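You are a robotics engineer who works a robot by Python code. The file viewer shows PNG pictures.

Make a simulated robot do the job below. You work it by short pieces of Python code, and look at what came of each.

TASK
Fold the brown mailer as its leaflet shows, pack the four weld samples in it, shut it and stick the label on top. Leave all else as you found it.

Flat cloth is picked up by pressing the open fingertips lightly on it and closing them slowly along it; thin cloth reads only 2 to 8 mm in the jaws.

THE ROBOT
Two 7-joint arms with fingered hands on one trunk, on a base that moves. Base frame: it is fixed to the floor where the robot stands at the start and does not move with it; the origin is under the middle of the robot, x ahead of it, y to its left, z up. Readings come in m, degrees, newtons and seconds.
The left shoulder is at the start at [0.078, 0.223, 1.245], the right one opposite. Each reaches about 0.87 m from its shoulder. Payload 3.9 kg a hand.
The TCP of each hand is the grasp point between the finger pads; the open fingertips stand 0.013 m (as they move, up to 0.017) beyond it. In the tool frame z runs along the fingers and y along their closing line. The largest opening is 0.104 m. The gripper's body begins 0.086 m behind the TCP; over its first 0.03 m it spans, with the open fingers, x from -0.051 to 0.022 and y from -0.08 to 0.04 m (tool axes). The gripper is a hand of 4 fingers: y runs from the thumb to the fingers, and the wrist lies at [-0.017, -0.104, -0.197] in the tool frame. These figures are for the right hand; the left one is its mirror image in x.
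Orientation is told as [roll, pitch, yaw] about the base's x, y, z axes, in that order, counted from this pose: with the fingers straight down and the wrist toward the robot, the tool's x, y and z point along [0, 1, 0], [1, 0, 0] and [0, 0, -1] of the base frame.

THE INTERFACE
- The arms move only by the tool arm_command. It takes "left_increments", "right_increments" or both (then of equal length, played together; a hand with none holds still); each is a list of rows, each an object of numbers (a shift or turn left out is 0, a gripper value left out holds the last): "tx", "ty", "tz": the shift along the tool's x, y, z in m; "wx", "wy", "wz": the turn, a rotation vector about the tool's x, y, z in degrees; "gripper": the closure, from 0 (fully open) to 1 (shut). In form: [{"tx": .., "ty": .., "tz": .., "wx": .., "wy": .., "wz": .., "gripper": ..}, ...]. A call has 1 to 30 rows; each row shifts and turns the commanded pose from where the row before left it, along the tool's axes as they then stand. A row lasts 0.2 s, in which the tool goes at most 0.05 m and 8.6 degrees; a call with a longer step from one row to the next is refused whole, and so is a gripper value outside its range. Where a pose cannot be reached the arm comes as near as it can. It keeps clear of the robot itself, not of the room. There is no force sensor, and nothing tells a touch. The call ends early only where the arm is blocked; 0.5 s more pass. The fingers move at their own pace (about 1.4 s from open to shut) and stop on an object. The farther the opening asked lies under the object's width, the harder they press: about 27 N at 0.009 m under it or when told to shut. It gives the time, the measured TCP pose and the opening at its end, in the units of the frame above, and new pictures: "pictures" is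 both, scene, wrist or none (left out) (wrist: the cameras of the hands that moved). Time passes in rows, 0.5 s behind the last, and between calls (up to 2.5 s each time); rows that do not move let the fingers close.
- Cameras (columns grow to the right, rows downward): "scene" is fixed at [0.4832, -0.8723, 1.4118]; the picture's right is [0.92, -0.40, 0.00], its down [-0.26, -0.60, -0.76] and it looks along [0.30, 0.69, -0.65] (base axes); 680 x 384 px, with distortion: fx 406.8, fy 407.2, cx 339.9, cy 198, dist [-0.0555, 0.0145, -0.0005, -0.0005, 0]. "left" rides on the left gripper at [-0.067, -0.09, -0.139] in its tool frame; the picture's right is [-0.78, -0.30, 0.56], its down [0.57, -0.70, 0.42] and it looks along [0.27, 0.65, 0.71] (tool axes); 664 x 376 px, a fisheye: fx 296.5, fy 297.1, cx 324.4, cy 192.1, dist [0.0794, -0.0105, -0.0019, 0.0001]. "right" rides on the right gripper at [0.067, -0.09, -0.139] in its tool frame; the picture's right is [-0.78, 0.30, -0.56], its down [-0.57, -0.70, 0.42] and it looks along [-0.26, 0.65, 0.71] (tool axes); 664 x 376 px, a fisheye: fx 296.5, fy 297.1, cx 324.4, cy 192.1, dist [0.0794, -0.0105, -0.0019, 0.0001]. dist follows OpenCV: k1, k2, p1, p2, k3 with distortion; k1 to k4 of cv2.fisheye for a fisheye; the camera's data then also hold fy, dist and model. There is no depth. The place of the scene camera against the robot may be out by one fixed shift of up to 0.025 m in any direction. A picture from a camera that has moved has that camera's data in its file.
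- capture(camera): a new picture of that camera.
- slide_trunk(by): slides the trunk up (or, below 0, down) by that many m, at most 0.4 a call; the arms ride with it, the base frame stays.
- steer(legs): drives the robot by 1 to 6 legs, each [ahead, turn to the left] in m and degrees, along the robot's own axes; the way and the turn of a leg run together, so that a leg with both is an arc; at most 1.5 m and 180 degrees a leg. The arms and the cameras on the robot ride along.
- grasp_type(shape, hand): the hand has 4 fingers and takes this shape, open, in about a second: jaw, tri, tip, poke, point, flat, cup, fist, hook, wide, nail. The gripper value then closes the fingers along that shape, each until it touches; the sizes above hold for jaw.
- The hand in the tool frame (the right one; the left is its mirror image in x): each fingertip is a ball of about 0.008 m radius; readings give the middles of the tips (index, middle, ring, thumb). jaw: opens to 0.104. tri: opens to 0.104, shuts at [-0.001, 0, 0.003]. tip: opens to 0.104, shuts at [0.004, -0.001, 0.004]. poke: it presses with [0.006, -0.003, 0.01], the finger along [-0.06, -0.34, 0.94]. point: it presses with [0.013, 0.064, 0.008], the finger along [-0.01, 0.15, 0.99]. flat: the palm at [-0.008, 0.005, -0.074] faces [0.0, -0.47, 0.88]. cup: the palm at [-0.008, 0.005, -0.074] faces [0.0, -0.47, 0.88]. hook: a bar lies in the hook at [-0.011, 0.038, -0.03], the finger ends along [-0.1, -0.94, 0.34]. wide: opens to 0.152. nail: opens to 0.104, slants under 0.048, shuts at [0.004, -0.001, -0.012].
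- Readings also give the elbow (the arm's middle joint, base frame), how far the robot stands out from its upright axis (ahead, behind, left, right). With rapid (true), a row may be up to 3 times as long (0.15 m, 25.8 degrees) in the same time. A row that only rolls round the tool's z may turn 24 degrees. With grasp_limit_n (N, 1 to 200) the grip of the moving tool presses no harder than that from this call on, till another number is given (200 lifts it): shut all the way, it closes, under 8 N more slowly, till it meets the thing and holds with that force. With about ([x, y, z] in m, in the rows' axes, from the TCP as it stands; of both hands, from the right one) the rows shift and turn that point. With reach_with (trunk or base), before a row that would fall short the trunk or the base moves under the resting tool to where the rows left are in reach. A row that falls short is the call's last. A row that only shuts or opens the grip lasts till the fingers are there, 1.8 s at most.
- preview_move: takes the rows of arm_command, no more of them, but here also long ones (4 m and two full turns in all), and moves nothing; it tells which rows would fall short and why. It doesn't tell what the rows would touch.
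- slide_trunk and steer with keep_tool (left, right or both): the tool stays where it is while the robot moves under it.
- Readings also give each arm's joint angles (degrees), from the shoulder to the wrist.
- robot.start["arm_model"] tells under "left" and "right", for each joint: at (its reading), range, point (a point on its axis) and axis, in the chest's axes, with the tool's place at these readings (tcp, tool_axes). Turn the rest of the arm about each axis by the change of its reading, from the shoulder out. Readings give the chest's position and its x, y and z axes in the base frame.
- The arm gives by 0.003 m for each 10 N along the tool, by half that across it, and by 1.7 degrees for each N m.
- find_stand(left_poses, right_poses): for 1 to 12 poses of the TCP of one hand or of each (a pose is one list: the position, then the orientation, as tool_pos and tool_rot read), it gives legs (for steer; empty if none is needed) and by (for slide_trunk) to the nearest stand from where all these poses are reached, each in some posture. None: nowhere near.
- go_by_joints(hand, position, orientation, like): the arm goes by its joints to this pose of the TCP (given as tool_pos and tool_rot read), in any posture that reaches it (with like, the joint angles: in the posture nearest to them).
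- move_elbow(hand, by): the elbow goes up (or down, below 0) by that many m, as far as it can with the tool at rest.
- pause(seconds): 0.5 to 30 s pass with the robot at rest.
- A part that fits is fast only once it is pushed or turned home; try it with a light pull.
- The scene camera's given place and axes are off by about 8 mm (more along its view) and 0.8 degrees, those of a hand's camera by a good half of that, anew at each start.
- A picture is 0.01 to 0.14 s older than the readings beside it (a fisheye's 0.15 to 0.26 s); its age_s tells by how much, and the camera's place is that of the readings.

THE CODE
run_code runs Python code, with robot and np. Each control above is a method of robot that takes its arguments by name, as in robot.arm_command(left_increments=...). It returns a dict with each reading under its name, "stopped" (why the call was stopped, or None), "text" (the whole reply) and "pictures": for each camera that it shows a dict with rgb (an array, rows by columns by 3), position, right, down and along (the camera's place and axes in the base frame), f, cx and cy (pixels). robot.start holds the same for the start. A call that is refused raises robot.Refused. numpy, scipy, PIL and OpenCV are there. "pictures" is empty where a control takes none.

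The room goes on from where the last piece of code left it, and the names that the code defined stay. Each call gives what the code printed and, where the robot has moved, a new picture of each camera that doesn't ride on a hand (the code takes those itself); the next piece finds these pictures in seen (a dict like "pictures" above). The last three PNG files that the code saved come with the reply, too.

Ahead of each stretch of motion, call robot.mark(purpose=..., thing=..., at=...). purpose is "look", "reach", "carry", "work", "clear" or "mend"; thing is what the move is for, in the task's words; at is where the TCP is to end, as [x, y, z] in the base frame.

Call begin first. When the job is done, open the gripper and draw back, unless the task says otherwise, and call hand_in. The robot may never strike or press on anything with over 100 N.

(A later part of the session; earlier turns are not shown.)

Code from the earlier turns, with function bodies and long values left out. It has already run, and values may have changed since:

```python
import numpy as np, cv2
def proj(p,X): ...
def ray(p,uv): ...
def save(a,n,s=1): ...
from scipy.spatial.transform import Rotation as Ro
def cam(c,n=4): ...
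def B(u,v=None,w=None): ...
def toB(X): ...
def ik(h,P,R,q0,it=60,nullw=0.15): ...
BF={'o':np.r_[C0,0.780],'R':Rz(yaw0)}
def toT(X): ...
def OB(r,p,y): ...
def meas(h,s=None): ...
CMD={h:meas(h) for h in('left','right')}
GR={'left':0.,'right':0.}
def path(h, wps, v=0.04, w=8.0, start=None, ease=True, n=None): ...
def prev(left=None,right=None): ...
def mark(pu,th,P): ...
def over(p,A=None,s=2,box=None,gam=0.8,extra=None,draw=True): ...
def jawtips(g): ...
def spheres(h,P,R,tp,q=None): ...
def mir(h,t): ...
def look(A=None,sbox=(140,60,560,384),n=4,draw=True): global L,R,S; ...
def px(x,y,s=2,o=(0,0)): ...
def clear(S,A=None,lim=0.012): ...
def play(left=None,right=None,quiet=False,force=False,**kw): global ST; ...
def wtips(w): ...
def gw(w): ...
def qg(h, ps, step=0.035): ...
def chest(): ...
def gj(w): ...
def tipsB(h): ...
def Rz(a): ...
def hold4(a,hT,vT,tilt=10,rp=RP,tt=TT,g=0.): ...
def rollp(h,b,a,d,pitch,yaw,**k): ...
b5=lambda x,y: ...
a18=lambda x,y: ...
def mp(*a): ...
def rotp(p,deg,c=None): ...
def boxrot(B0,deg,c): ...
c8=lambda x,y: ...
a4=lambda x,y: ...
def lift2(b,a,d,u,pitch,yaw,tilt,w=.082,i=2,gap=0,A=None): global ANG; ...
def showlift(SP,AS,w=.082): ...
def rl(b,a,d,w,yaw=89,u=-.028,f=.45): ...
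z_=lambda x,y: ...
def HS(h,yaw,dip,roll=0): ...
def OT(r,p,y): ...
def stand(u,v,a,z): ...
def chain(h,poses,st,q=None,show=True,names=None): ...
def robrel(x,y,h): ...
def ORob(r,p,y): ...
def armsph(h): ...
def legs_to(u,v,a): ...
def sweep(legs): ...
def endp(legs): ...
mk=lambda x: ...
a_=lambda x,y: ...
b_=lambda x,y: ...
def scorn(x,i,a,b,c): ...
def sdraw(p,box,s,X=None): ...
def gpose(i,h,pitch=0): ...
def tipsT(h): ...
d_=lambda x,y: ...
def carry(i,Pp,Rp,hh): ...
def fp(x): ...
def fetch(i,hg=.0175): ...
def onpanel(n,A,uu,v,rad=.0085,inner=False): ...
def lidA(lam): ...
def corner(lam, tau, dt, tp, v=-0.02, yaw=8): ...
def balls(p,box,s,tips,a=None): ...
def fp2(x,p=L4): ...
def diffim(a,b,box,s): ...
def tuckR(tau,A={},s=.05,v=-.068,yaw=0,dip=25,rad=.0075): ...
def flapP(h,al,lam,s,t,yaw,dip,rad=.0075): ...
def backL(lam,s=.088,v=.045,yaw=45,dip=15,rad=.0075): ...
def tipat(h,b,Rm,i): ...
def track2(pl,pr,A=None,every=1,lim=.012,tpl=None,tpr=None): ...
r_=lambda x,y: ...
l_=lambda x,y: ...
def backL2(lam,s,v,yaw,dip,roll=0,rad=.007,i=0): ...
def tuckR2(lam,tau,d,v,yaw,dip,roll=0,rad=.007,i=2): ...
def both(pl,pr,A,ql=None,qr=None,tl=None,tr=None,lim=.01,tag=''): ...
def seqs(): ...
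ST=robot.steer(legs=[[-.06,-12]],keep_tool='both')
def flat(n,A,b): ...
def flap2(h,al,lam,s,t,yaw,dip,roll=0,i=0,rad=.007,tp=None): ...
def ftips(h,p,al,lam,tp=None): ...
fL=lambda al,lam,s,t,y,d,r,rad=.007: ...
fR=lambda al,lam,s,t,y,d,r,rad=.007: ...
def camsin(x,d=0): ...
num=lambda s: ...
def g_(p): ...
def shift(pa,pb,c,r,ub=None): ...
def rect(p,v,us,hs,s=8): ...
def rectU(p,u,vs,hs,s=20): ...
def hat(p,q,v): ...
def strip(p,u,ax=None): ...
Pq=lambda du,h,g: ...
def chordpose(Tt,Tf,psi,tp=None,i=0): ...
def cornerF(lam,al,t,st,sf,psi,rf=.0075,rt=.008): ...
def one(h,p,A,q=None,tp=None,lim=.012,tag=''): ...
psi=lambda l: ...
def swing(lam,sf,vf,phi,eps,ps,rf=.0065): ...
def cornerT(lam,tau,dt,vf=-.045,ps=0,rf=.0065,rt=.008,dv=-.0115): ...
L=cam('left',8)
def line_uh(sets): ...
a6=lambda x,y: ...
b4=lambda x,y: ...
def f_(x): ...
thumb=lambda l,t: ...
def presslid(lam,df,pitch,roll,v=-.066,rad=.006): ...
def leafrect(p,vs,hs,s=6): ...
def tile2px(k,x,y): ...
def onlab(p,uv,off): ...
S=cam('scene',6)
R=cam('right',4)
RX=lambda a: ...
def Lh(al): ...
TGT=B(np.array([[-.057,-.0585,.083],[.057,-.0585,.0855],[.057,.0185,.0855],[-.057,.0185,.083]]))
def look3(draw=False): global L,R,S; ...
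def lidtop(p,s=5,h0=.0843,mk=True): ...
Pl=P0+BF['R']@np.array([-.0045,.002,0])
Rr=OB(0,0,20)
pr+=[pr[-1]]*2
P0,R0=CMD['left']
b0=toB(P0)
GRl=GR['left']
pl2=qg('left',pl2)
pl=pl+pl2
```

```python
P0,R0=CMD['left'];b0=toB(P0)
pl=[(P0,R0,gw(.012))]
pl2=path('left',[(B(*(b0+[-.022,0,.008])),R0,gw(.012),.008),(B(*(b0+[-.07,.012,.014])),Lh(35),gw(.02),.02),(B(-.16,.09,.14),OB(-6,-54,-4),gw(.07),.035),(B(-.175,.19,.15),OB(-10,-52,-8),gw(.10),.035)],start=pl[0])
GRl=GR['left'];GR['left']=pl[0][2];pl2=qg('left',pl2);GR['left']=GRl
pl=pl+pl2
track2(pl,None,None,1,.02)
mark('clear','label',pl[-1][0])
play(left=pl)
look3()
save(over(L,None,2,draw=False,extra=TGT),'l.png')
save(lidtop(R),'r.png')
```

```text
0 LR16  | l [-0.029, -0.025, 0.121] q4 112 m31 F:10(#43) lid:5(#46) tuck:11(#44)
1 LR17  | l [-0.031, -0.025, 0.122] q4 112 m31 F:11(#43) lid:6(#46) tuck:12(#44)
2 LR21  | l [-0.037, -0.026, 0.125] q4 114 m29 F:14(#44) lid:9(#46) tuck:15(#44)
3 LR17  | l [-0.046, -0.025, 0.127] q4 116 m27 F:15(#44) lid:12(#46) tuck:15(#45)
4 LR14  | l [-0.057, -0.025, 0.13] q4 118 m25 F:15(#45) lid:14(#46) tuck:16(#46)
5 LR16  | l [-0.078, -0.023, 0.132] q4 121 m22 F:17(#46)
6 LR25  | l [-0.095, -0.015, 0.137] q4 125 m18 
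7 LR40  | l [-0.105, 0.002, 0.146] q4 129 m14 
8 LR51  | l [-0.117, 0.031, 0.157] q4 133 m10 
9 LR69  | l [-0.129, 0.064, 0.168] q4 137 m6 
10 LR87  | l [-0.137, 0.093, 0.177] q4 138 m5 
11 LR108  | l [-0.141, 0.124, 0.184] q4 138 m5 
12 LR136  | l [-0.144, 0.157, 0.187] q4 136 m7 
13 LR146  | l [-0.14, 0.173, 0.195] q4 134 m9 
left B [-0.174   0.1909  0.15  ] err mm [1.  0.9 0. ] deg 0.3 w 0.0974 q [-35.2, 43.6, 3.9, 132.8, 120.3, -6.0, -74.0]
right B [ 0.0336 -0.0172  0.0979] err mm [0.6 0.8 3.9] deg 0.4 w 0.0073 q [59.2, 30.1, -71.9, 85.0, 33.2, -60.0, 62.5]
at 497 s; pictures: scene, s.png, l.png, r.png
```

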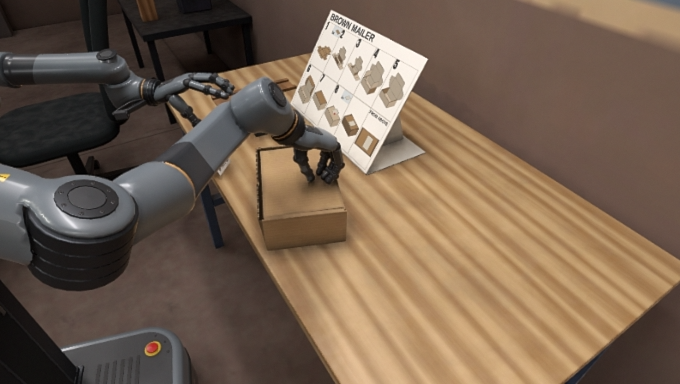

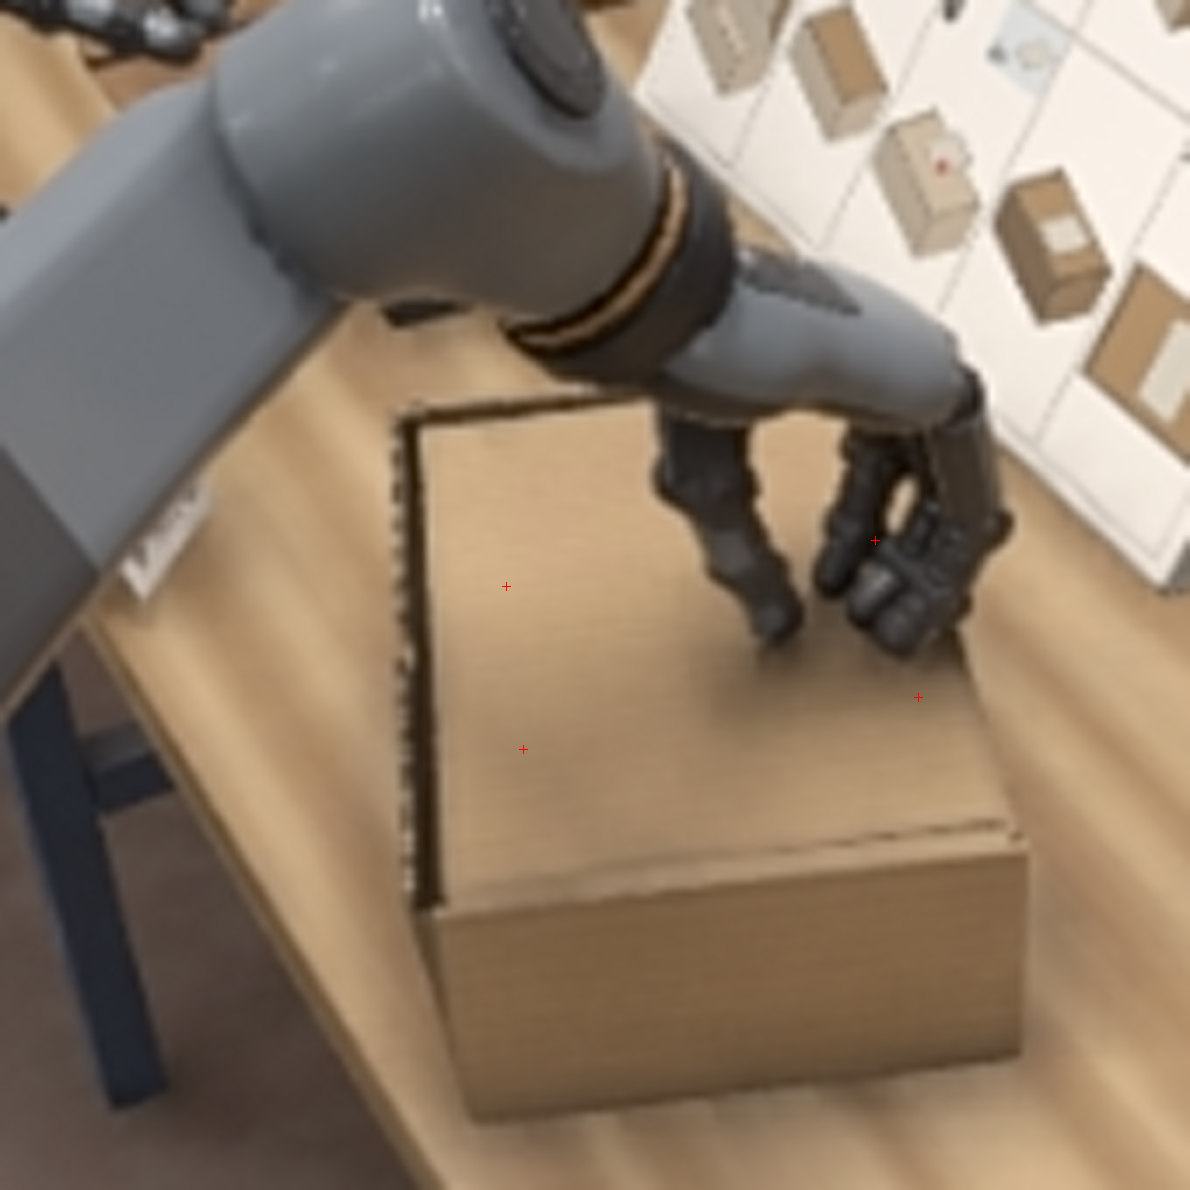

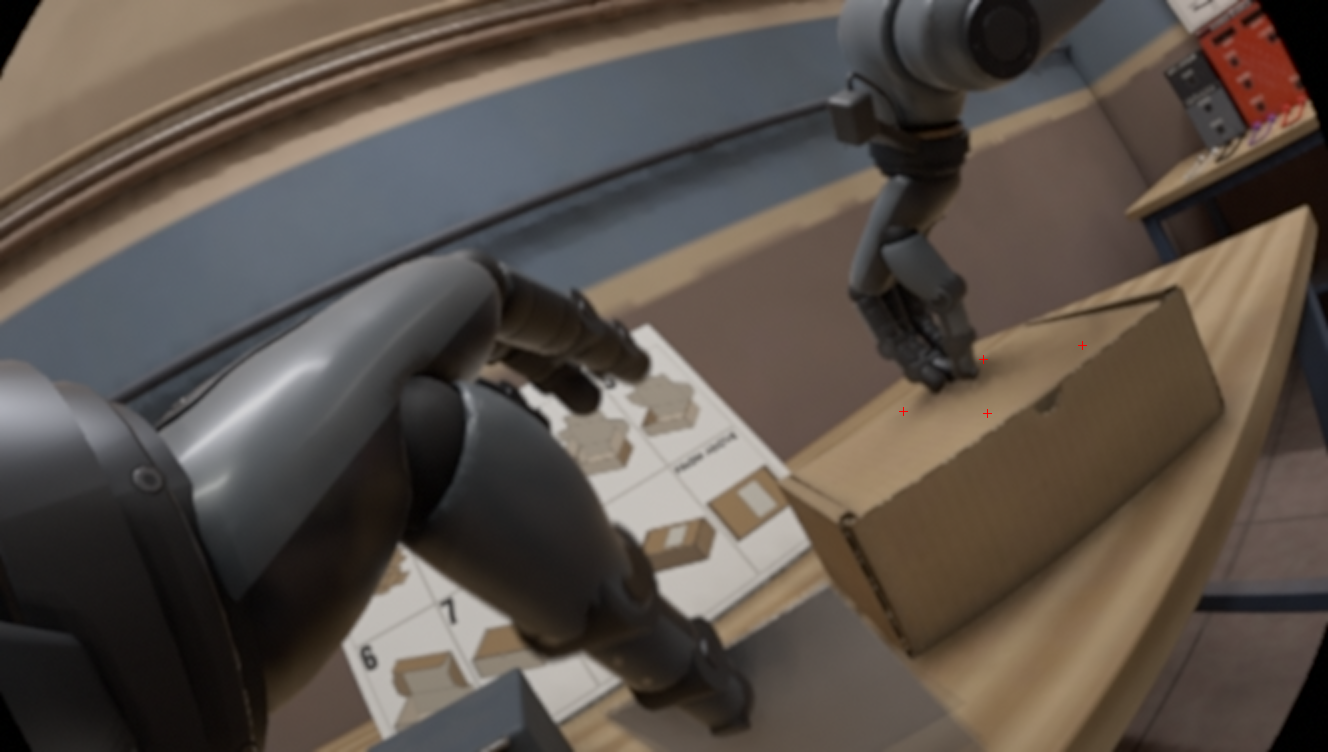

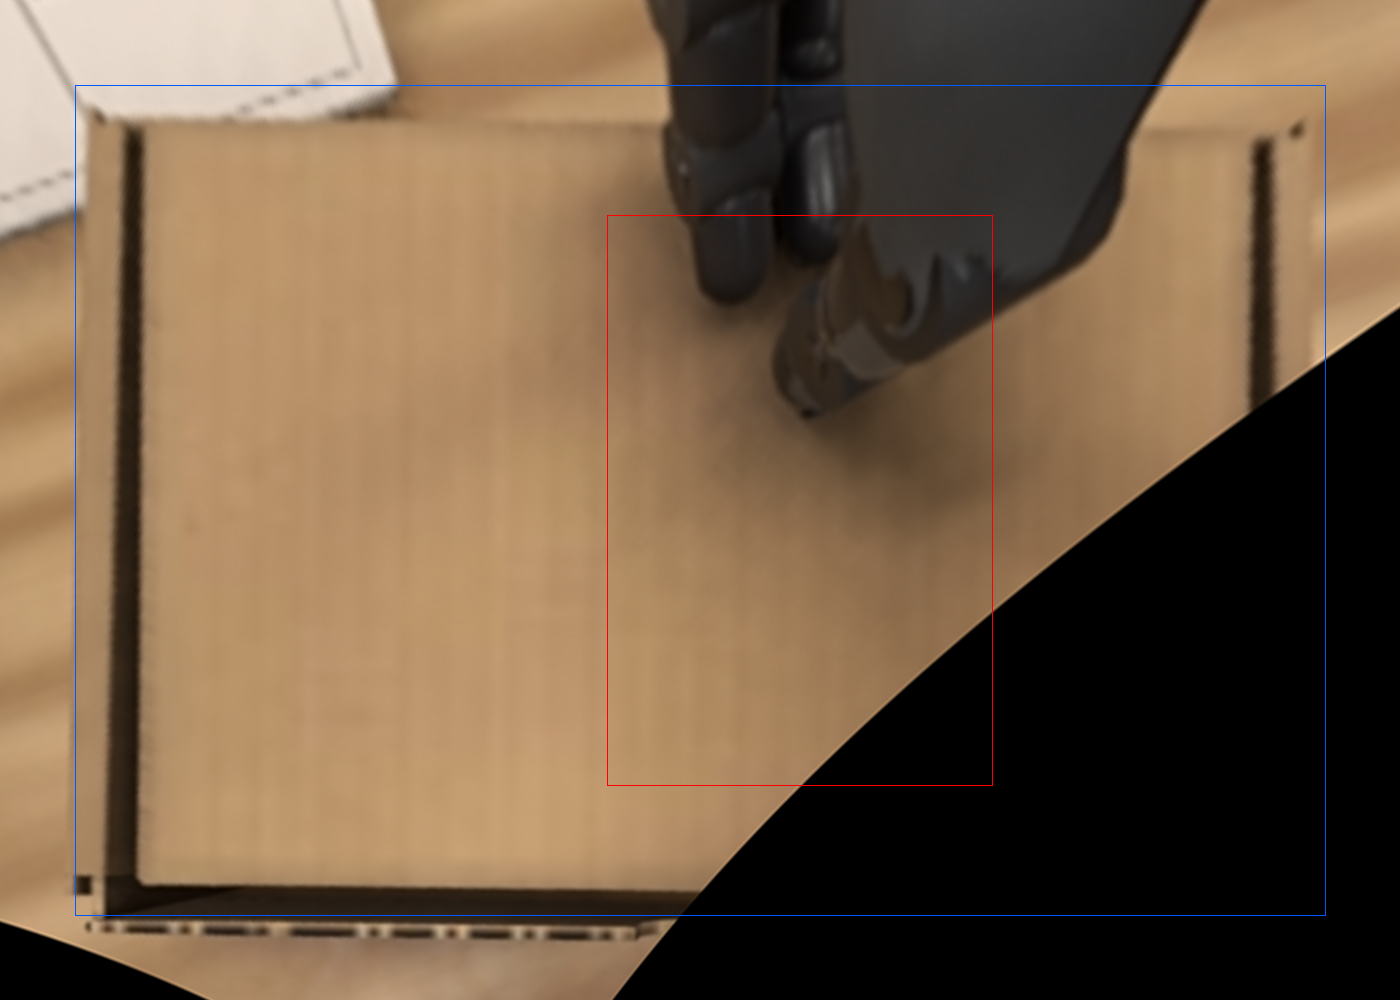

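```python
print(ST['text'])
print(tipsT('left'),tipsB('left'))
L8=cam('left',8);R8=cam('right',8);S8=cam('scene',8)
save(over(L8,None,6,(250,230,500,376),gam=.55,draw=False),'l.png')
save(over(R8,None,2,gam=.8,draw=False),'r.png')
save(over(S8,None,9,(130,55,280,200),gam=.7,draw=False),'s.png')
```

```text
t: 496.2
left_tool_pos: [0.5512, 0.0038, 0.93]
left_tool_rot: [-9.8, -52.3, -20.2]
left_gripper_width: 0.0974
left_shape: wide
left_fingertips: [[-0.012, 0.0552, 0.0037], [0.0107, 0.0573, 0.0036], [0.0344, 0.0566, 0.0006], [0.0005, -0.0622, 0.0002]]
left_joint angles: [-35.2, 43.6, 3.9, 132.8, 120.3, -6.0, -74.0]
left_elbow: [0.0387, 0.2284, 1.042]
right_tool_pos: [0.7103, -0.2434, 0.8779]
right_tool_rot: [-0.1, -0.3, 8.0]
right_gripper_width: 0.0073
right_shape: jaw
right_fingertips: [[0.008, 0.0114, 0.0039], [-0.011, 0.0116, 0.0036], [-0.0306, 0.0127, 0.0], [-0.0002, -0.0128, 0.0029]]
right_joint angles: [59.2, 30.1, -71.9, 85.0, 33.2, -60.0, 62.5]
right_elbow: [0.3653, -0.523, 1.1066]
left joints allow a turn about the tool's z of: [320.0, -60.0]
trunk travel left (down, up): [-0.672, 0.268]
robot x, y, heading: [0.0616, -0.1919, -6.4]
stands out: [0.707, 0.237, 0.489, 0.362]
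chest position: [0.0596, -0.1919, 1.2186]
chest axes: [[0.994, -0.1096, 0.0005], [0.1096, 0.994, -0.0001], [-0.0005, 0.0002, 1.0]]
[[-0.1198  0.4218  0.1927]
 [-0.105   0.4392  0.1921]
 [-0.0928  0.4597  0.1908]
 [-0.1767  0.4691  0.1006]] [[-0.141   0.1737  0.1927]
 [-0.1337  0.1953  0.1921]
 [-0.1299  0.2188  0.1908]
 [-0.2113  0.1967  0.1006]]
at 497 s; pictures: l.png, r.png, s.png
```

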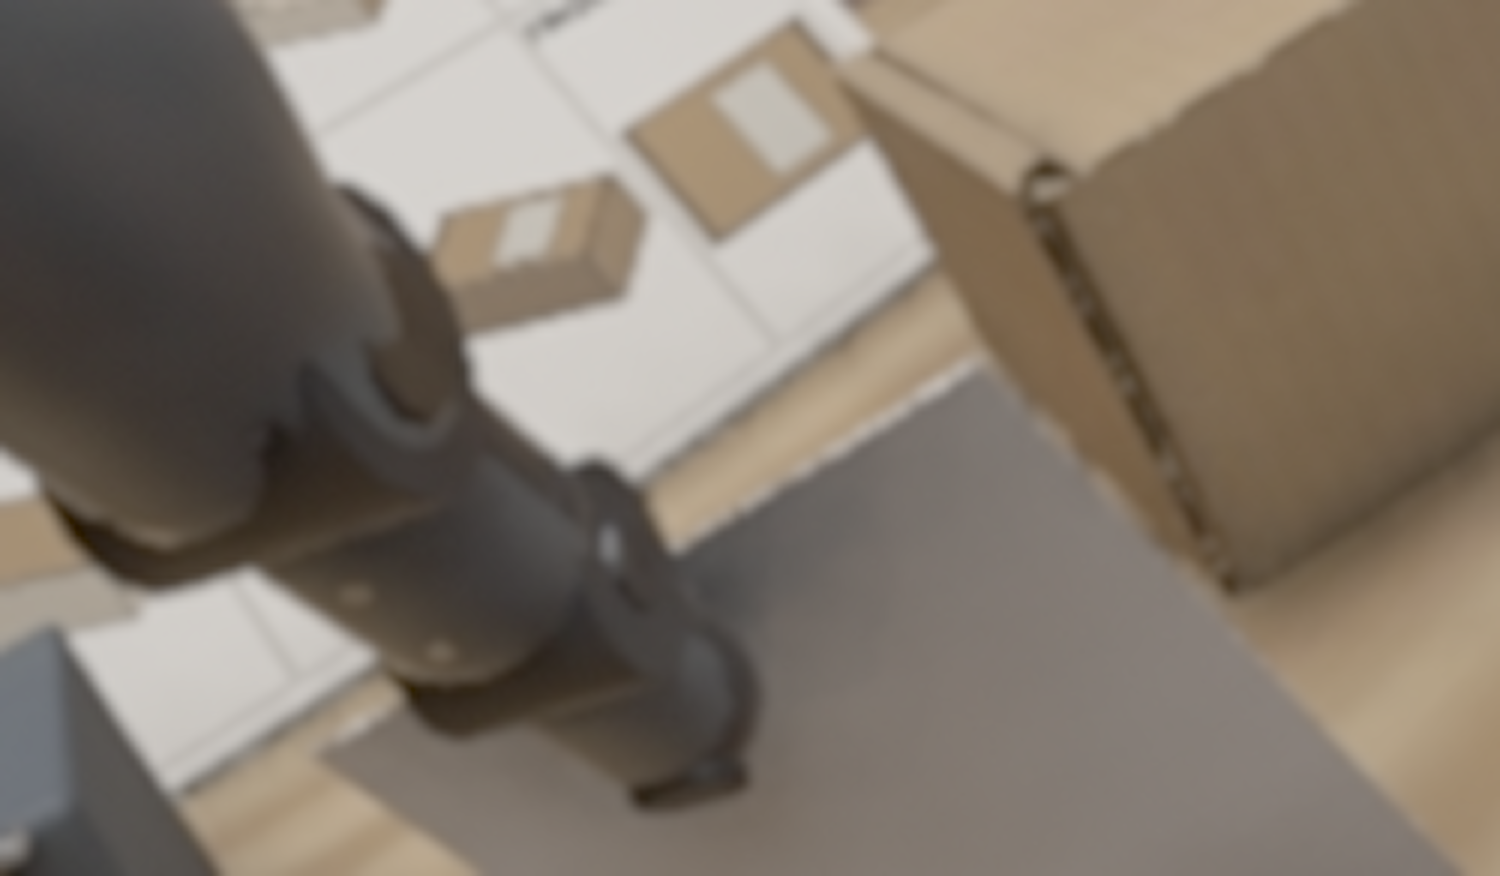

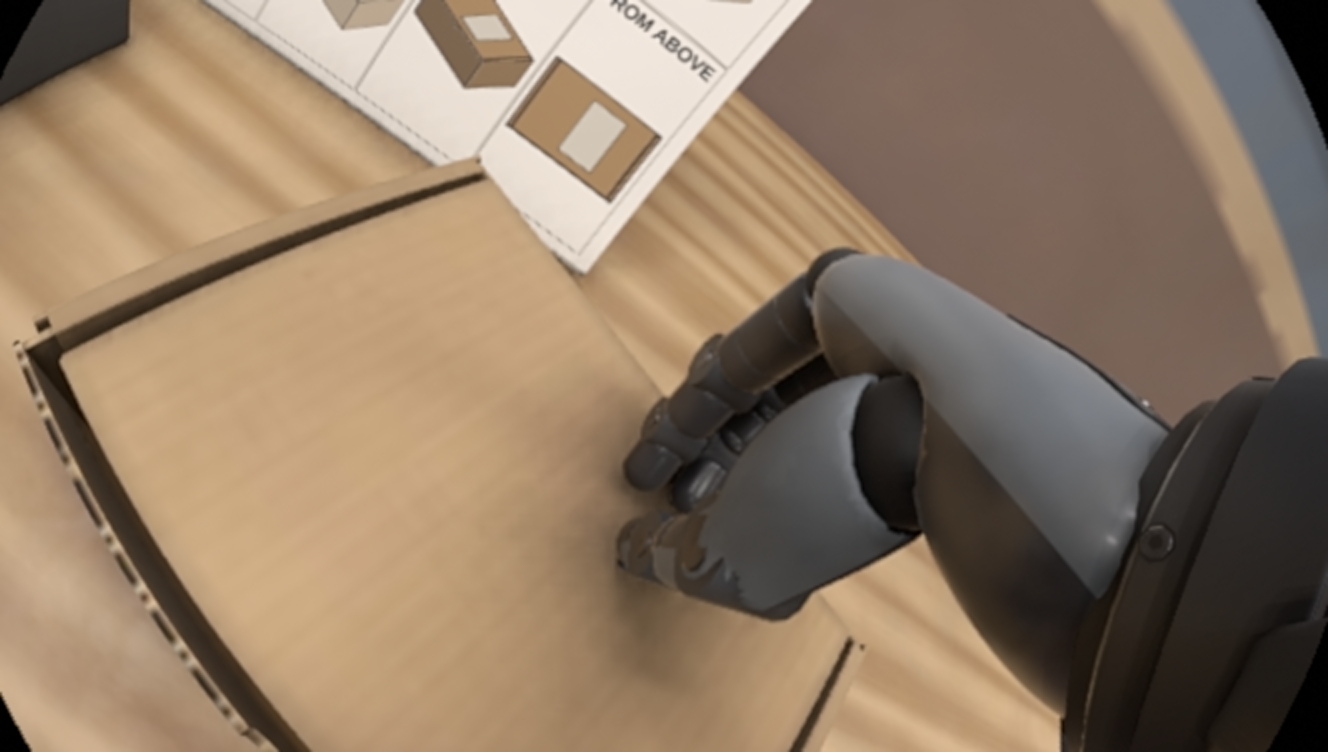

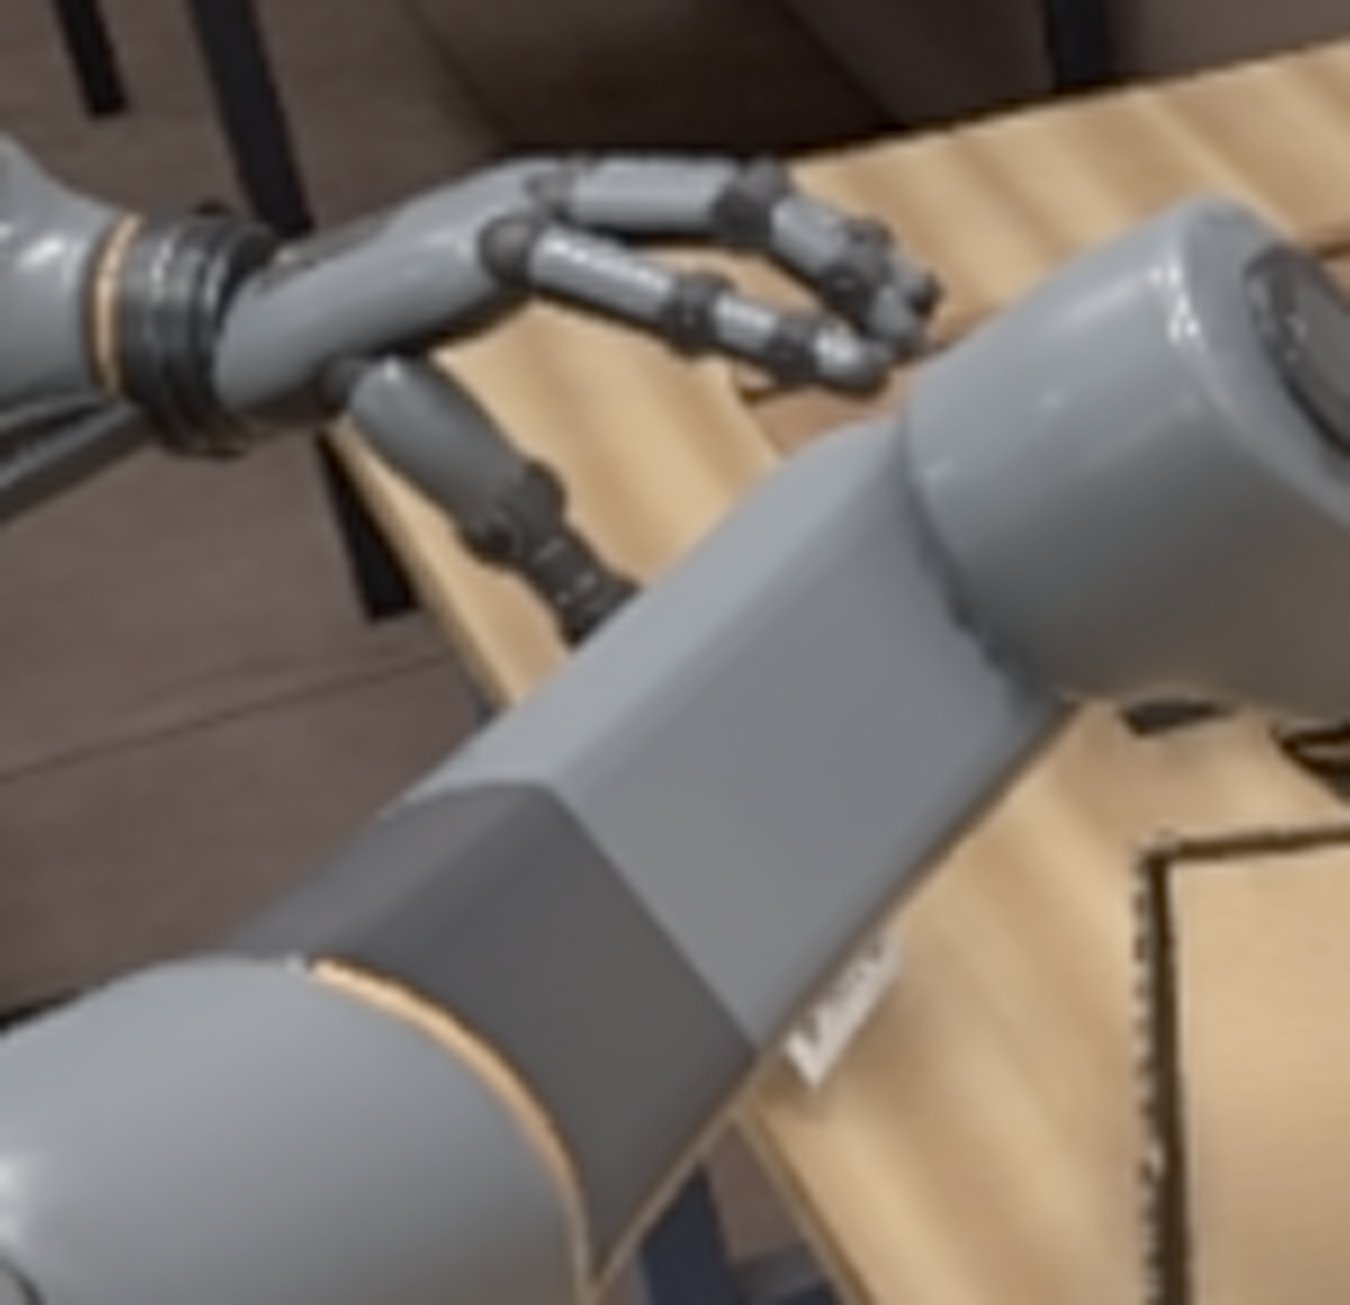

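```python
from scipy.optimize import least_squares
W_=.0765
def fitlab(p,cR,cL,eR,eL,x0):
    def res(x):
        Rm=Ro.from_rotvec(x[3:]).as_matrix();o=x[:3];r=[]
        # label frame: x along its length, y to its left
        r+=list(proj(p,o-Rm[:,1]*W_/2)[0]-cR);r+=list(proj(p,o+Rm[:,1]*W_/2)[0]-cL)
        for sgn,E in((-1,eR),(1,eL)):
            a=o+sgn*Rm[:,1]*W_/2-p['position'];n=np.cross(a,Rm[:,0]);n/=np.linalg.norm(n)
            r+=[300*ray(p,e)[0]@n for e in E]
        return r
    s=least_squares(res,x0);return s.x[:3],Ro.from_rotvec(s.x[3:]).as_matrix(),np.round(s.fun,2)
f=lambda x,y:px(x,y,6,(250,230))
P,Rm=meas('left');th=P+Rm@np.array(ST['left_fingertips'][3])
R0l=BF['R']@Ro.from_euler('y',85,degrees=True).as_matrix()
o,Rlab,rs=fitlab(L8,f(983,362),f(320,750),[f(1230,618),f(1130,515),f(1465,874)],[f(400,812),f(478,874)],np.r_[th+[.006,0,.012],Ro.from_matrix(R0l).as_rotvec()])
print(rs);print('near edge mid B',np.round(toB(o),4),'axes in B',np.round(BF['R'].T@Rlab,2).T)
print('thumb centre in label frame',np.round(Rlab.T@(th-o),4))
print('label axes in tool',np.round(Rm.T@Rlab,2).T,'origin in tool',np.round(Rm.T@(o-P),4))
C=np.array([o+Rlab@[a,b,0] for a in(0,.038,.076,.114) for b in(-W_/2,W_/2)]);print(np.round([toT(c) for c in C],3))
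save(over(S8,None,9,(130,55,280,200),gam=.7,draw=False,extra=np.vstack([C,th])),'s.png')
save(over(L8,None,14,(325,290,425,376),gam=.45,draw=False,extra=th[None]),'l.png')
```

```text
[ 0.19 -0.18  0.04 -0.05 -0.43 -0.09  0.25 -0.13  0.07]
near edge mid B [-0.2023  0.1927  0.1104] axes in B [[ 0.18 -0.24 -0.96]
 [ 0.33  0.93 -0.17]
 [ 0.93 -0.29  0.24]]
thumb centre in label frame [ 0.0068  0.0024 -0.0119]
label axes in tool [[-0.08 -0.63  0.77]
 [ 1.   -0.01  0.09]
 [-0.05  0.78  0.63]] origin in tool [-0.0019 -0.0486  0.0022]
[[-0.195  0.434  0.117]
 [-0.145  0.49   0.104]
 [-0.192  0.423  0.08 ]
 [-0.142  0.48   0.068]
 [-0.189  0.412  0.044]
 [-0.139  0.469  0.031]
 [-0.186  0.401  0.008]
 [-0.136  0.458 -0.005]]
at 497 s; pictures: s.png, l.png
```

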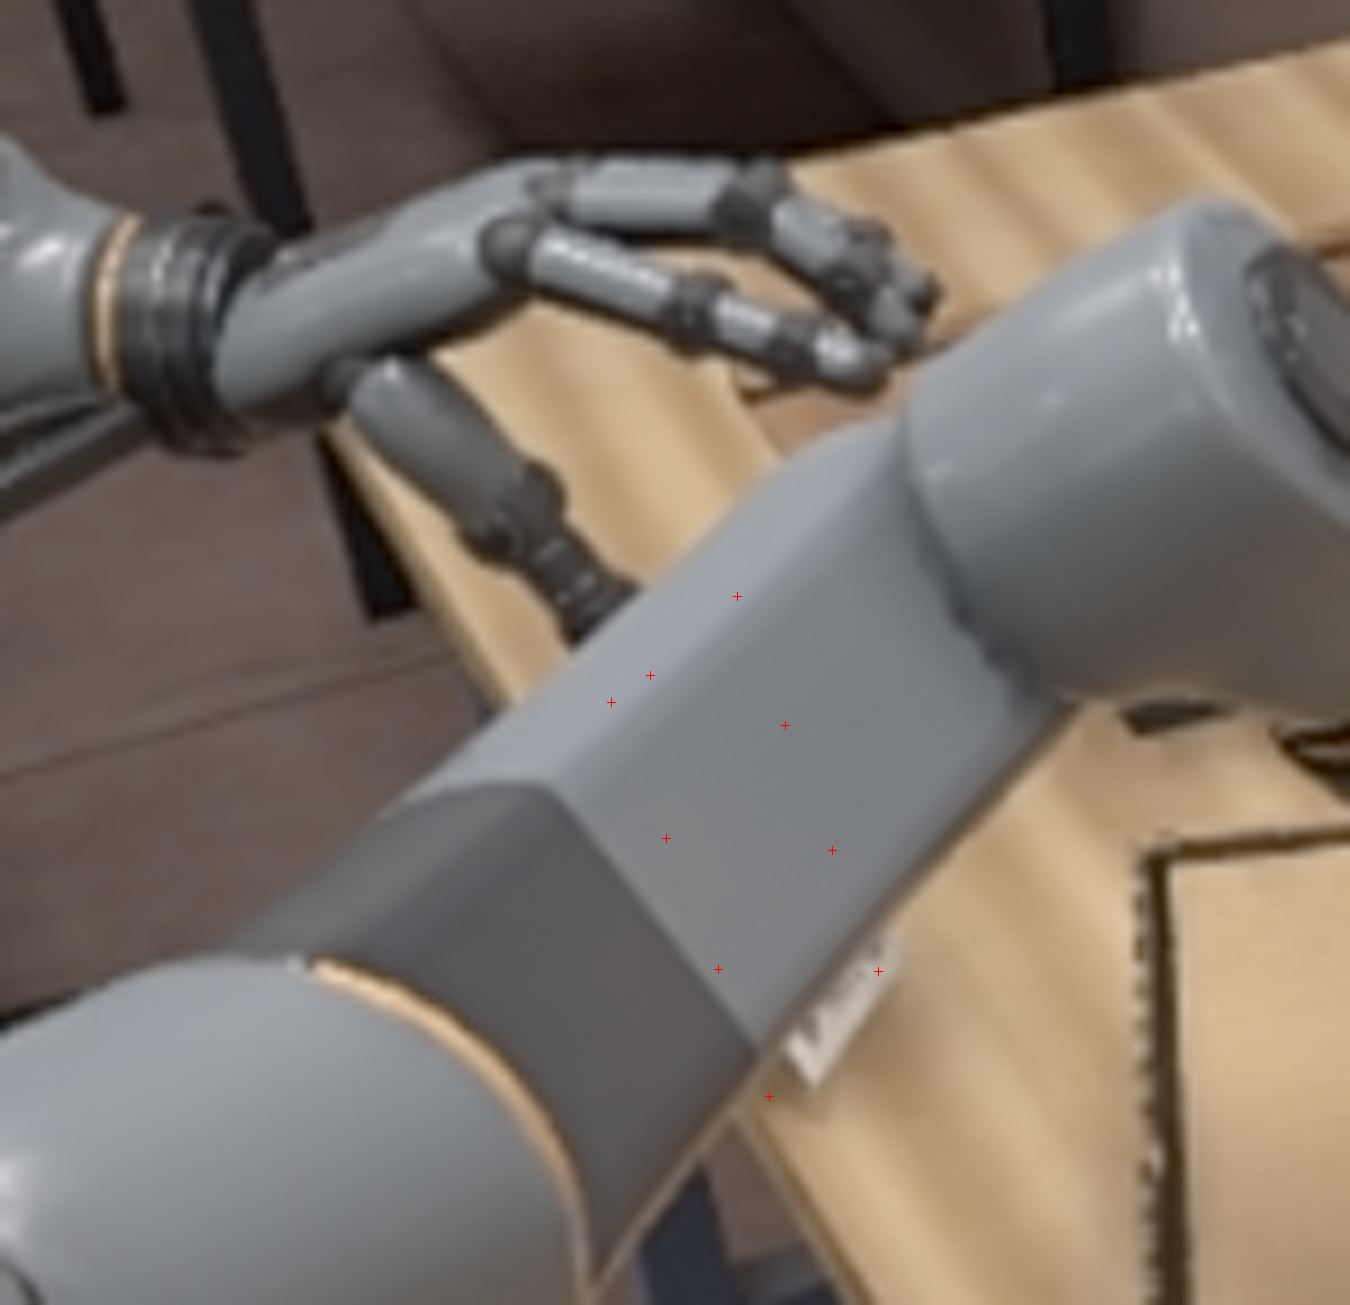

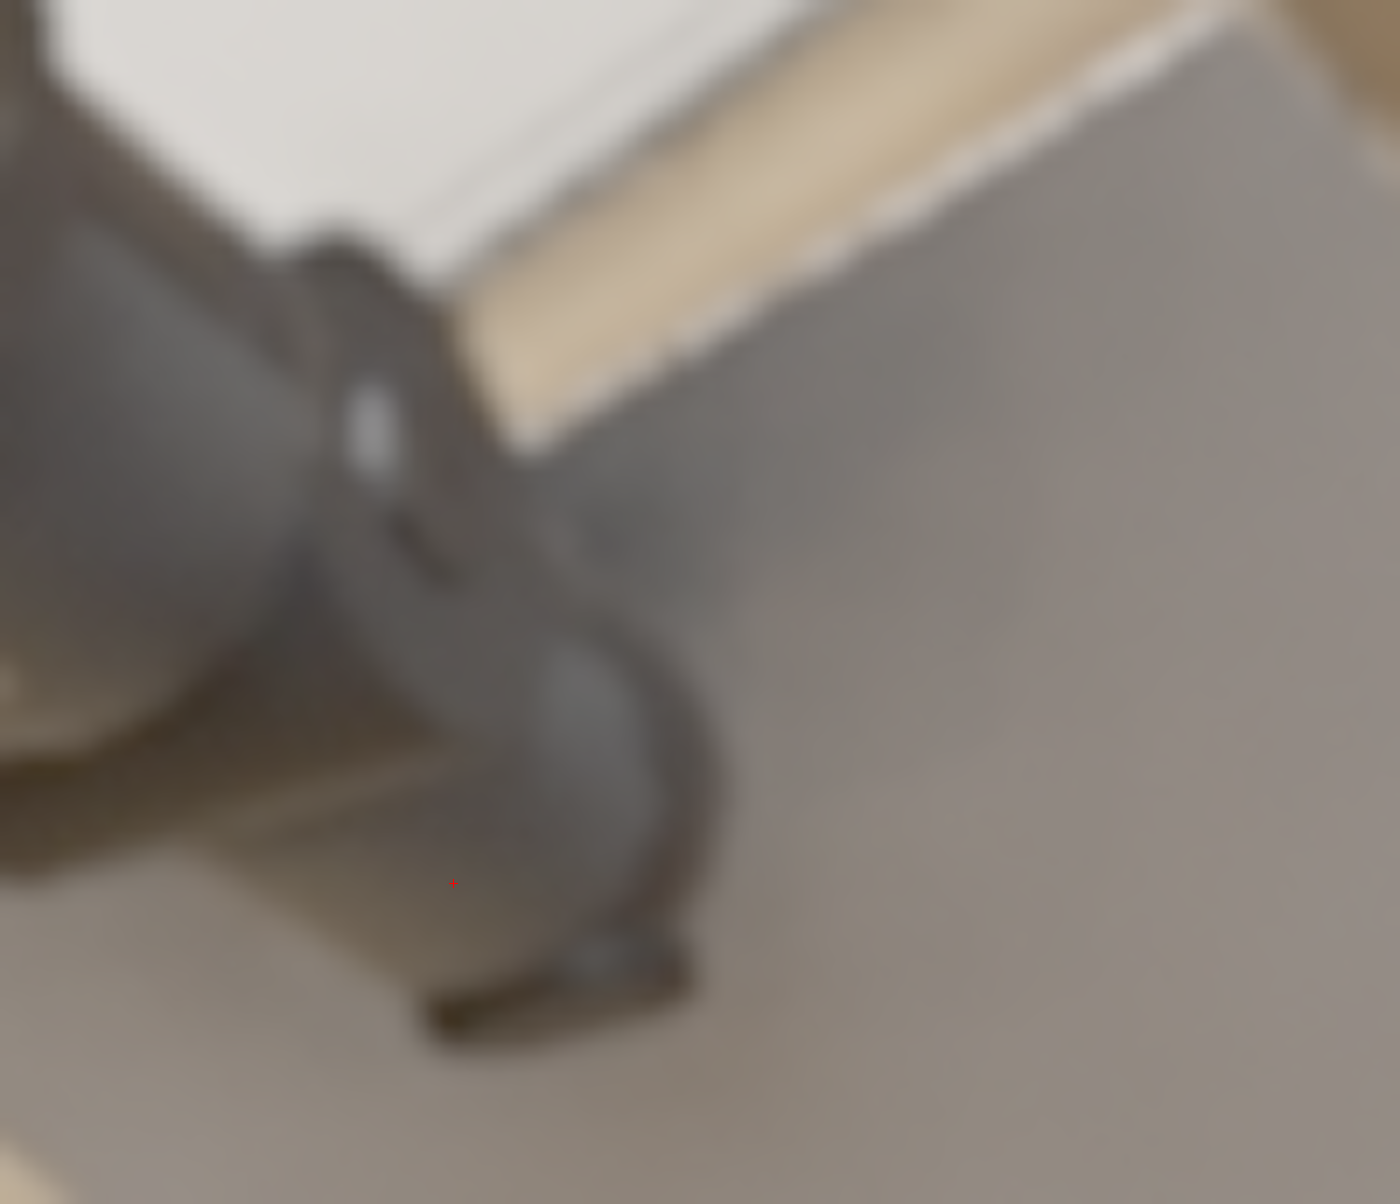

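```python
def Lpeel(al,w,edge,slope0=None):
    # TCP pose so that the label's near edge (fixed on the thumb) is at 'edge' (B)
    Rm=Lh(al);t=mir('left',wtips(w)[3]);a=np.radians(9+30*w/.097)
    d=np.array([0,-np.sin(a),np.cos(a)]);n=np.array([0,np.cos(a),np.sin(a)])
    e=t-d*.010+n*.0075
    return B(*edge)-Rm@e,Rm
E0=(-.046,-.019,.111)
c,Rch=chest();res=[]
tr_=jawtips(gj(.006))
LS=[]
ql=np.array([-2.6,13.6,-33.4,112.2,115.4,33.7,-105.9])
for al,w in((33,.012),(50,.016),(65,.02)):
    p=Lpeel(al,w,E0);ql=one('left',p,None,ql,wtips(w),.02,'al %d'%al);LS.append(spheres('left',*p,wtips(w),ql))
for roll in(0,15,30,45):
  for pitch in(-15,0,15):
    for yaw in(20,40,60,80,100):
        Rm=OB(roll,pitch,0);Rm=Rz(yaw)@Rm
        tp=np.array([Rm@t for t in tr_]);lo=tp[:,2].argmin();P=B(.036,-.025,.095)-tp[lo]
        q,e,m=ik('right',Rch.T@(P-c),Rch.T@Rm,np.array(ST['right_joint angles']),it=40,nullw=.1)
        Sr=spheres('right',P,Rm,tr_,q)
        d=[(np.linalg.norm(s[:,None,:3]-Sr[None,:,:3],axis=2)-s[:,None,3]-Sr[None,:,3]).min() for s in LS]
        if e<.002: res.append((min(d),roll,pitch,yaw,lo,m,np.round(np.array(d)*1000),np.round(q)))
res.sort(key=lambda r:-r[0])
for r in res[:25]: print(r[1:])
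```

```text
al 33 rpy [-6, -57, 7] [[-0.027, -0.025, 0.123], [-0.044, -0.02, 0.099]] [-1, 16, -36, 111, 111, 36, -100] m32  F:11(#42) lid:6(#46) tuck:13(#43)
al 50 rpy [-5, -40, 5] [[-0.022, -0.025, 0.119], [-0.048, -0.02, 0.099]] [13, 27, -38, 114, 150, 52, -117] m13  lid:6(#46) tuck:19(#44)
al 65 rpy [-4, -25, 4] [[-0.017, -0.026, 0.115], [-0.052, -0.02, 0.1]] [8, 13, -23, 112, 163, 57, -149] m1 E0.057 lid:8(#46)
(15, -15, 60, np.int64(3), np.float64(57.87075953771947), array([47., 42., 37.]), array([ 59.,  35., -62.,  72., 102., -36., -24.]))
(15, -15, 80, np.int64(3), np.float64(41.48883729485982), array([47., 42., 36.]), array([ 63.,  19., -47.,  43., 108., -64., -57.]))
(0, 15, 60, np.int64(0), np.float64(50.23831138763832), array([46., 41., 34.]), array([ 71.,  27., -72.,  68.,  77., -60.,  -1.]))
(0, 15, 80, np.int64(0), np.float64(45.8611583700759), array([49., 43., 34.]), array([ 73.,  23., -70.,  58.,  88., -63., -29.]))
(0, 0, 60, np.int64(0), np.float64(60.701026325623566), array([46., 41., 32.]), array([ 65.,  38., -73.,  82.,  73., -42.,   3.]))
(0, 0, 80, np.int64(0), np.float64(54.97951620227367), array([48., 43., 31.]), array([ 67.,  32., -67.,  69.,  95., -51., -35.]))
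(15, -15, 40, np.int64(3), np.float64(58.308351904478), array([38., 34., 28.]), array([ 56.,  40., -72.,  86.,  53., -23.,  36.]))
(0, -15, 80, np.int64(3), np.float64(57.05730445941684), array([44., 39., 27.]), array([ 61.,  34., -63.,  71., 104., -41., -46.]))
(0, 0, 100, np.int64(0), np.float64(42.929807639894), array([42., 37., 25.]), array([ 70.,  20., -59.,  46., 103., -68., -67.]))
(0, -15, 60, np.int64(3), np.float64(58.27132735820787), array([38., 34., 24.]), array([ 65.,  42., -82.,  86.,  66., -19.,  13.]))
(0, 15, 40, np.int64(0), np.float64(51.756662350894224), array([37., 32., 24.]), array([ 68.,  29., -72.,  74.,  65., -62.,  26.]))
(0, 0, 40, np.int64(0), np.float64(56.31269997407905), array([33., 29., 21.]), array([ 60.,  37., -71.,  88.,  48., -48.,  37.]))
(0, 15, 100, np.int64(0), np.float64(37.98280350238017), array([40., 35., 20.]), array([ 76.,  15., -68.,  43.,  95., -71., -58.]))
(0, -15, 100, np.int64(3), np.float64(43.01125875482285), array([34., 30., 19.]), array([ 64.,  20., -49.,  45., 109., -67., -75.]))
(0, 15, 20, np.int64(0), np.float64(47.44024092283979), array([28., 23., 13.]), array([ 66.,  28., -71.,  76.,  55., -68.,  50.]))
(45, 15, 20, np.int64(2), np.float64(55.79677163945051), array([24., 19., 11.]), array([ 51.,  33., -53.,  78.,  79., -47.,  46.]))
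(45, 15, 40, np.int64(2), np.float64(47.74704599376617), array([20., 15., 10.]), array([ 59.,  25., -49.,  57.,  98., -63.,  12.]))
(45, -15, 60, np.int64(2), np.float64(39.271227357795176), array([19., 13.,  7.]), array([ 56.,  19., -34.,  41., 112., -72., -39.]))
(45, 0, 60, np.int64(2), np.float64(29.42389869806208), array([18., 12.,  7.]), array([ 65.,  15., -40.,  31., 107., -76., -28.]))
(30, -15, 60, np.int64(2), np.float64(54.71183011494939), array([18., 12.,  7.]), array([ 51.,  32., -48.,  69., 108., -52., -30.]))
(0, 0, 20, np.int64(0), np.float64(54.36162434500504), array([20., 14.,  7.]), array([ 57.,  33., -71.,  89.,  33., -61.,  62.]))
(30, 15, 40, np.int64(2), np.float64(50.716030044660585), array([17., 12.,  6.]), array([ 63.,  28., -59.,  67.,  88., -59.,  19.]))
(15, 15, 80, np.int64(2), np.float64(42.097408162412506), array([17., 11.,  5.]), array([ 72.,  19., -65.,  51.,  96., -73., -29.]))
(15, 0, 80, np.int64(2), np.float64(50.62226303453396), array([16., 11.,  5.]), array([ 64.,  28., -59.,  62., 102., -64., -36.]))
(45, 0, 40, np.int64(2), np.float64(54.786566439691455), array([16., 10.,  5.]), array([ 52.,  32., -49.,  70., 101., -49.,   3.]))
at 497 s; pictures: none, as the robot has not moved
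```

```python
P0,R0=CMD['left']
gl=gw(.014)
hov=Lpeel(17,.014,(-.040,-.019,.180))
print(toB(hov[0]))
pl=path('left',[(P0+[0,0,.035],R0,gw(.085),.015),(B(-.135,.14,.20),OB(-7,-62,-4),gw(.03),.025),(hov[0],hov[1],gl,.025)],w=5)
pl=qg('left',pl)
pr=path('right',[(CMD['right'][0]+[0,0,.012],CMD['right'][1],None,.006),(B(.04,-.06,.135),OB(0,0,35),None,.018),(B(.04,-.115,.15),OB(0,0,55),None,.018)],w=6)
def labpts(P,Rm,g):
    w=(1-g)*.152;t=mir('left',wtips(w)[3]);a=np.radians(9+30*w/.097);d=np.array([0,-np.sin(a),np.cos(a)]);n=np.array([0,np.cos(a),np.sin(a)])
    e=P+Rm@(t-d*.01+n*.0075);D=Rm@d;pts=[e,e+D*.038]
    for k in(15,20):
        hz=D.copy();hz[2]=0;s=np.arctan2(-D[2],np.linalg.norm(hz));s2=s+np.radians(k)*np.cos(s);D2=hz/np.linalg.norm(hz)*np.cos(s2)+np.array([0,0,-np.sin(s2)]);pts.append(pts[-1]+D2*.038)
    return np.array([p+Rm[:,0]*x for p in pts for x in(-.038,0,.038)])
track2(pl,pr,None,2,.02)
for i,p in enumerate(pl):
    X=labpts(*p);print(i,'w %.3f'%((1-p[2])*.152),np.round(toB(X[-2]),3),clear(np.c_[X,np.zeros(len(X))],None,.025))
prev(left=pl,right=pr)
for alx,wx in((55,.04),(60,.04),(65,.03)):
    seq=[hov,Lpeel(20,.014,(-.035,-.019,.145)),Lpeel(33,.014,E0),Lpeel(45,.02,E0),Lpeel(alx,wx,E0)]
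    full=pl+path('left',[(*s,gl) for s in seq[1:]],v=.02,w=6,start=pl[-1])
    r=prev(left=full)
```

```text
[-0.0331 -0.0185  0.1844]
0 LR144  | l [-0.14, 0.173, 0.204] q4 134 m9  | r [0.042, -0.007, 0.092] q4 84 m53 K:19(#33) lid:-2(#20)
2 LR149  | l [-0.145, 0.174, 0.224] q4 138 m5  | r [0.042, -0.007, 0.104] q4 86 m54 lid:10(#20)
4 LR164  | l [-0.129, 0.143, 0.223] q4 139 m4  | r [0.045, -0.034, 0.124] q4 90 m53 
6 LR176  | l [-0.104, 0.105, 0.219] q4 136 m7  | r [0.045, -0.063, 0.137] q4 93 m50 
8 LR170  | l [-0.079, 0.066, 0.216] q4 131 m12  | r [0.042, -0.093, 0.145] q4 93 m50 
10 LR128  | l [-0.053, 0.027, 0.212] q4 124 m19 
12 LR83  | l [-0.029, -0.015, 0.205] q4 114 m29 
13 LR75  | l [-0.025, -0.025, 0.198] q4 111 m32 
0 w 0.100 [-0.188  0.18   0.012] table:8(#11)
1 w 0.091 [-0.181  0.178  0.033] 
2 w 0.083 [-0.175  0.177  0.047] 
3 w 0.063 [-0.143  0.163  0.066] 
4 w 0.043 [-0.104  0.14   0.086] F:25(#9)
5 w 0.029 [-0.075  0.119  0.099] F:18(#9) lid:17(#10) tuck:20(#9) eFL:17(#10) SL:14(#10) spL:13(#10) IL:14(#10) dL:20(#10)
6 w 0.029 [-0.059  0.101  0.1  ] lid:16(#10) tuck:24(#9) eFL:25(#11) SL:20(#11) spL:20(#11) IL:21(#10) dL:22(#10)
7 w 0.029 [-0.043  0.083  0.101] lid:17(#10) eFL:17(#11) SL:13(#11) spL:13(#11) IL:14(#11) dL:19(#11)
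8 w 0.023 [-0.024  0.065  0.107] lid:20(#11) spL:23(#11) IL:23(#11) dL:24(#11)
9 w 0.023 [-0.009  0.047  0.107] lid:19(#11)
10 w 0.023 [0.006 0.028 0.106] lid:18(#11)
11 w 0.023 [0.021 0.009 0.104] lid:16(#11)
12 w 0.023 [ 0.035 -0.01   0.101] lid:13(#11)
13 w 0.014 [ 0.046 -0.019  0.107] lid:18(#11)
14 rows: every row is in reach
left fingertips at the last pose, as now bent (base frame): [[0.663, -0.243, 1.019], [0.668, -0.221, 1.018], [0.67, -0.197, 1.018], [0.628, -0.232, 0.907]]
right fingertips at the last pose, as now bent (base frame): [[0.698, -0.327, 0.926], [0.712, -0.34, 0.926], [0.725, -0.354, 0.93], [0.686, -0.349, 0.927]]
23 rows: left hand would fall short: row 13, 14 (row 13: the arm would meet the other arm; short by 0.005 m and 0.0 degrees; another posture of the arm reaches the last pose; with reach_with the robot looks for a place from which the rows are in reach)
left fingertips at the last pose, as now bent (base frame): [[0.696, -0.25, 0.929], [0.701, -0.228, 0.927], [0.704, -0.204, 0.928], [0.602, -0.225, 0.863]]
24 rows: left hand would fall short: row 13, 14 (row 13: the arm would meet the other arm; short by 0.005 m and 0.0 degrees; another posture of the arm reaches the last pose; with reach_with the robot looks for a place from which the rows are in reach)
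left fingertips at the last pose, as now bent (base frame): [[0.699, -0.251, 0.923], [0.704, -0.229, 0.921], [0.707, -0.205, 0.922], [0.599, -0.225, 0.866]]
25 rows: left hand would fall short: row 13, 14, 24 (row 13: the arm would meet the other arm; short by 0.005 m and 0.0 degrees; another posture of the arm reaches the last pose; with reach_with the robot looks for a place from which the rows are in reach)
left fingertips at the last pose, as now bent (base frame): [[0.697, -0.251, 0.915], [0.702, -0.229, 0.913], [0.705, -0.205, 0.914], [0.593, -0.223, 0.866]]
at 497 s; pictures: scene
```

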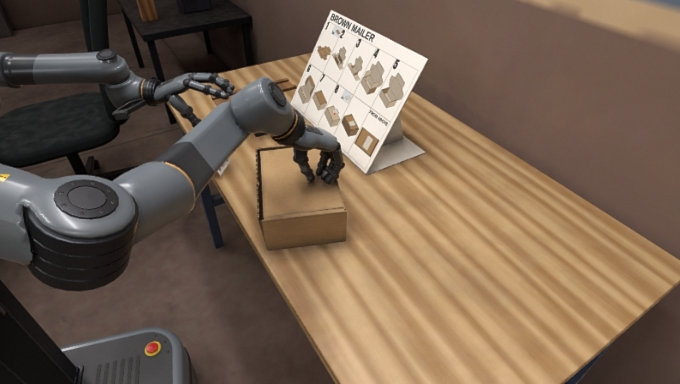

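```python
P0,R0=CMD['left']
hov=Lpeel(17,.014,(-.040,-.019,.185))
pl=path('left',[(P0+[0,0,.035],R0,gw(.085),.015),(B(-.14,.165,.205),OB(-7,-65,-4),gw(.03),.02),(B(-.09,.08,.205),Lh(19),gl,.025),(hov[0],hov[1],gl,.022)],w=5)
pl=qg('left',pl)
for i,p in enumerate(pl):
    X=labpts(*p);print(i,'w %.3f'%((1-p[2])*.152),np.round(toB(X[-2]),3),clear(np.c_[X,np.zeros(len(X))],None,.025))
prev(left=pl,right=pr)
mark('mend','label',pl[-1][0])
play(left=pl,right=pr)
print(np.round(ST['left_fingertips'],4))
look(n=6)
save(over(R,None,2,gam=1,draw=False,extra=TGT),'r.png')
save(over(L,None,3,(180,100,664,376),gam=.7,draw=False),'l.png')
save(over(S,None,7,(200,90,370,260),draw=False,extra=TGT),'s.png')
```

```text
0 w 0.100 [-0.188  0.18   0.012] table:8(#11)
1 w 0.091 [-0.181  0.178  0.032] 
2 w 0.084 [-0.175  0.177  0.047] 
3 w 0.066 [-0.147  0.171  0.067] 
4 w 0.048 [-0.112  0.162  0.087] 
5 w 0.030 [-0.081  0.15   0.106] F:23(#9) spL:25(#9) IL:25(#9)
6 w 0.030 [-0.067  0.136  0.107] SL:25(#10) spL:25(#10)
7 w 0.022 [-0.047  0.118  0.115] 
8 w 0.022 [-0.032  0.098  0.116] 
9 w 0.022 [-0.018  0.08   0.118] 
10 w 0.014 [-0.003  0.061  0.125] 
11 w 0.014 [0.009 0.043 0.123] 
12 w 0.014 [0.02  0.024 0.121] 
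13 w 0.014 [0.031 0.007 0.117] 
14 w 0.014 [ 0.041 -0.011  0.114] 
15 w 0.014 [ 0.046 -0.019  0.112] lid:23(#11)
16 rows: every row is in reach
left fingertips at the last pose, as now bent (base frame): [[0.663, -0.243, 1.024], [0.669, -0.221, 1.023], [0.67, -0.196, 1.023], [0.629, -0.231, 0.912]]
right fingertips at the last pose, as now bent (base frame): [[0.698, -0.327, 0.926], [0.712, -0.34, 0.926], [0.725, -0.354, 0.93], [0.686, -0.349, 0.927]]
left B [-0.0316 -0.0192  0.1901] err mm [ 1.5 -0.7  0.7] deg 0.3 w 0.0129 q [-1.2, 12.2, -37.6, 112.5, 84.7, 36.3, -83.3]
right B [ 0.0398 -0.1159  0.15  ] err mm [-0.2 -0.9 -0. ] deg 0.1 w 0.0081 q [62.2, 51.7, -67.2, 94.3, 73.8, -46.5, 6.5]
[[-0.0077  0.0147  0.0046]
 [ 0.0113  0.0133  0.0034]
 [ 0.031   0.015   0.001 ]
 [ 0.0002 -0.0156  0.003 ]]
at 501 s; pictures: scene, r.png, l.png, s.png
```

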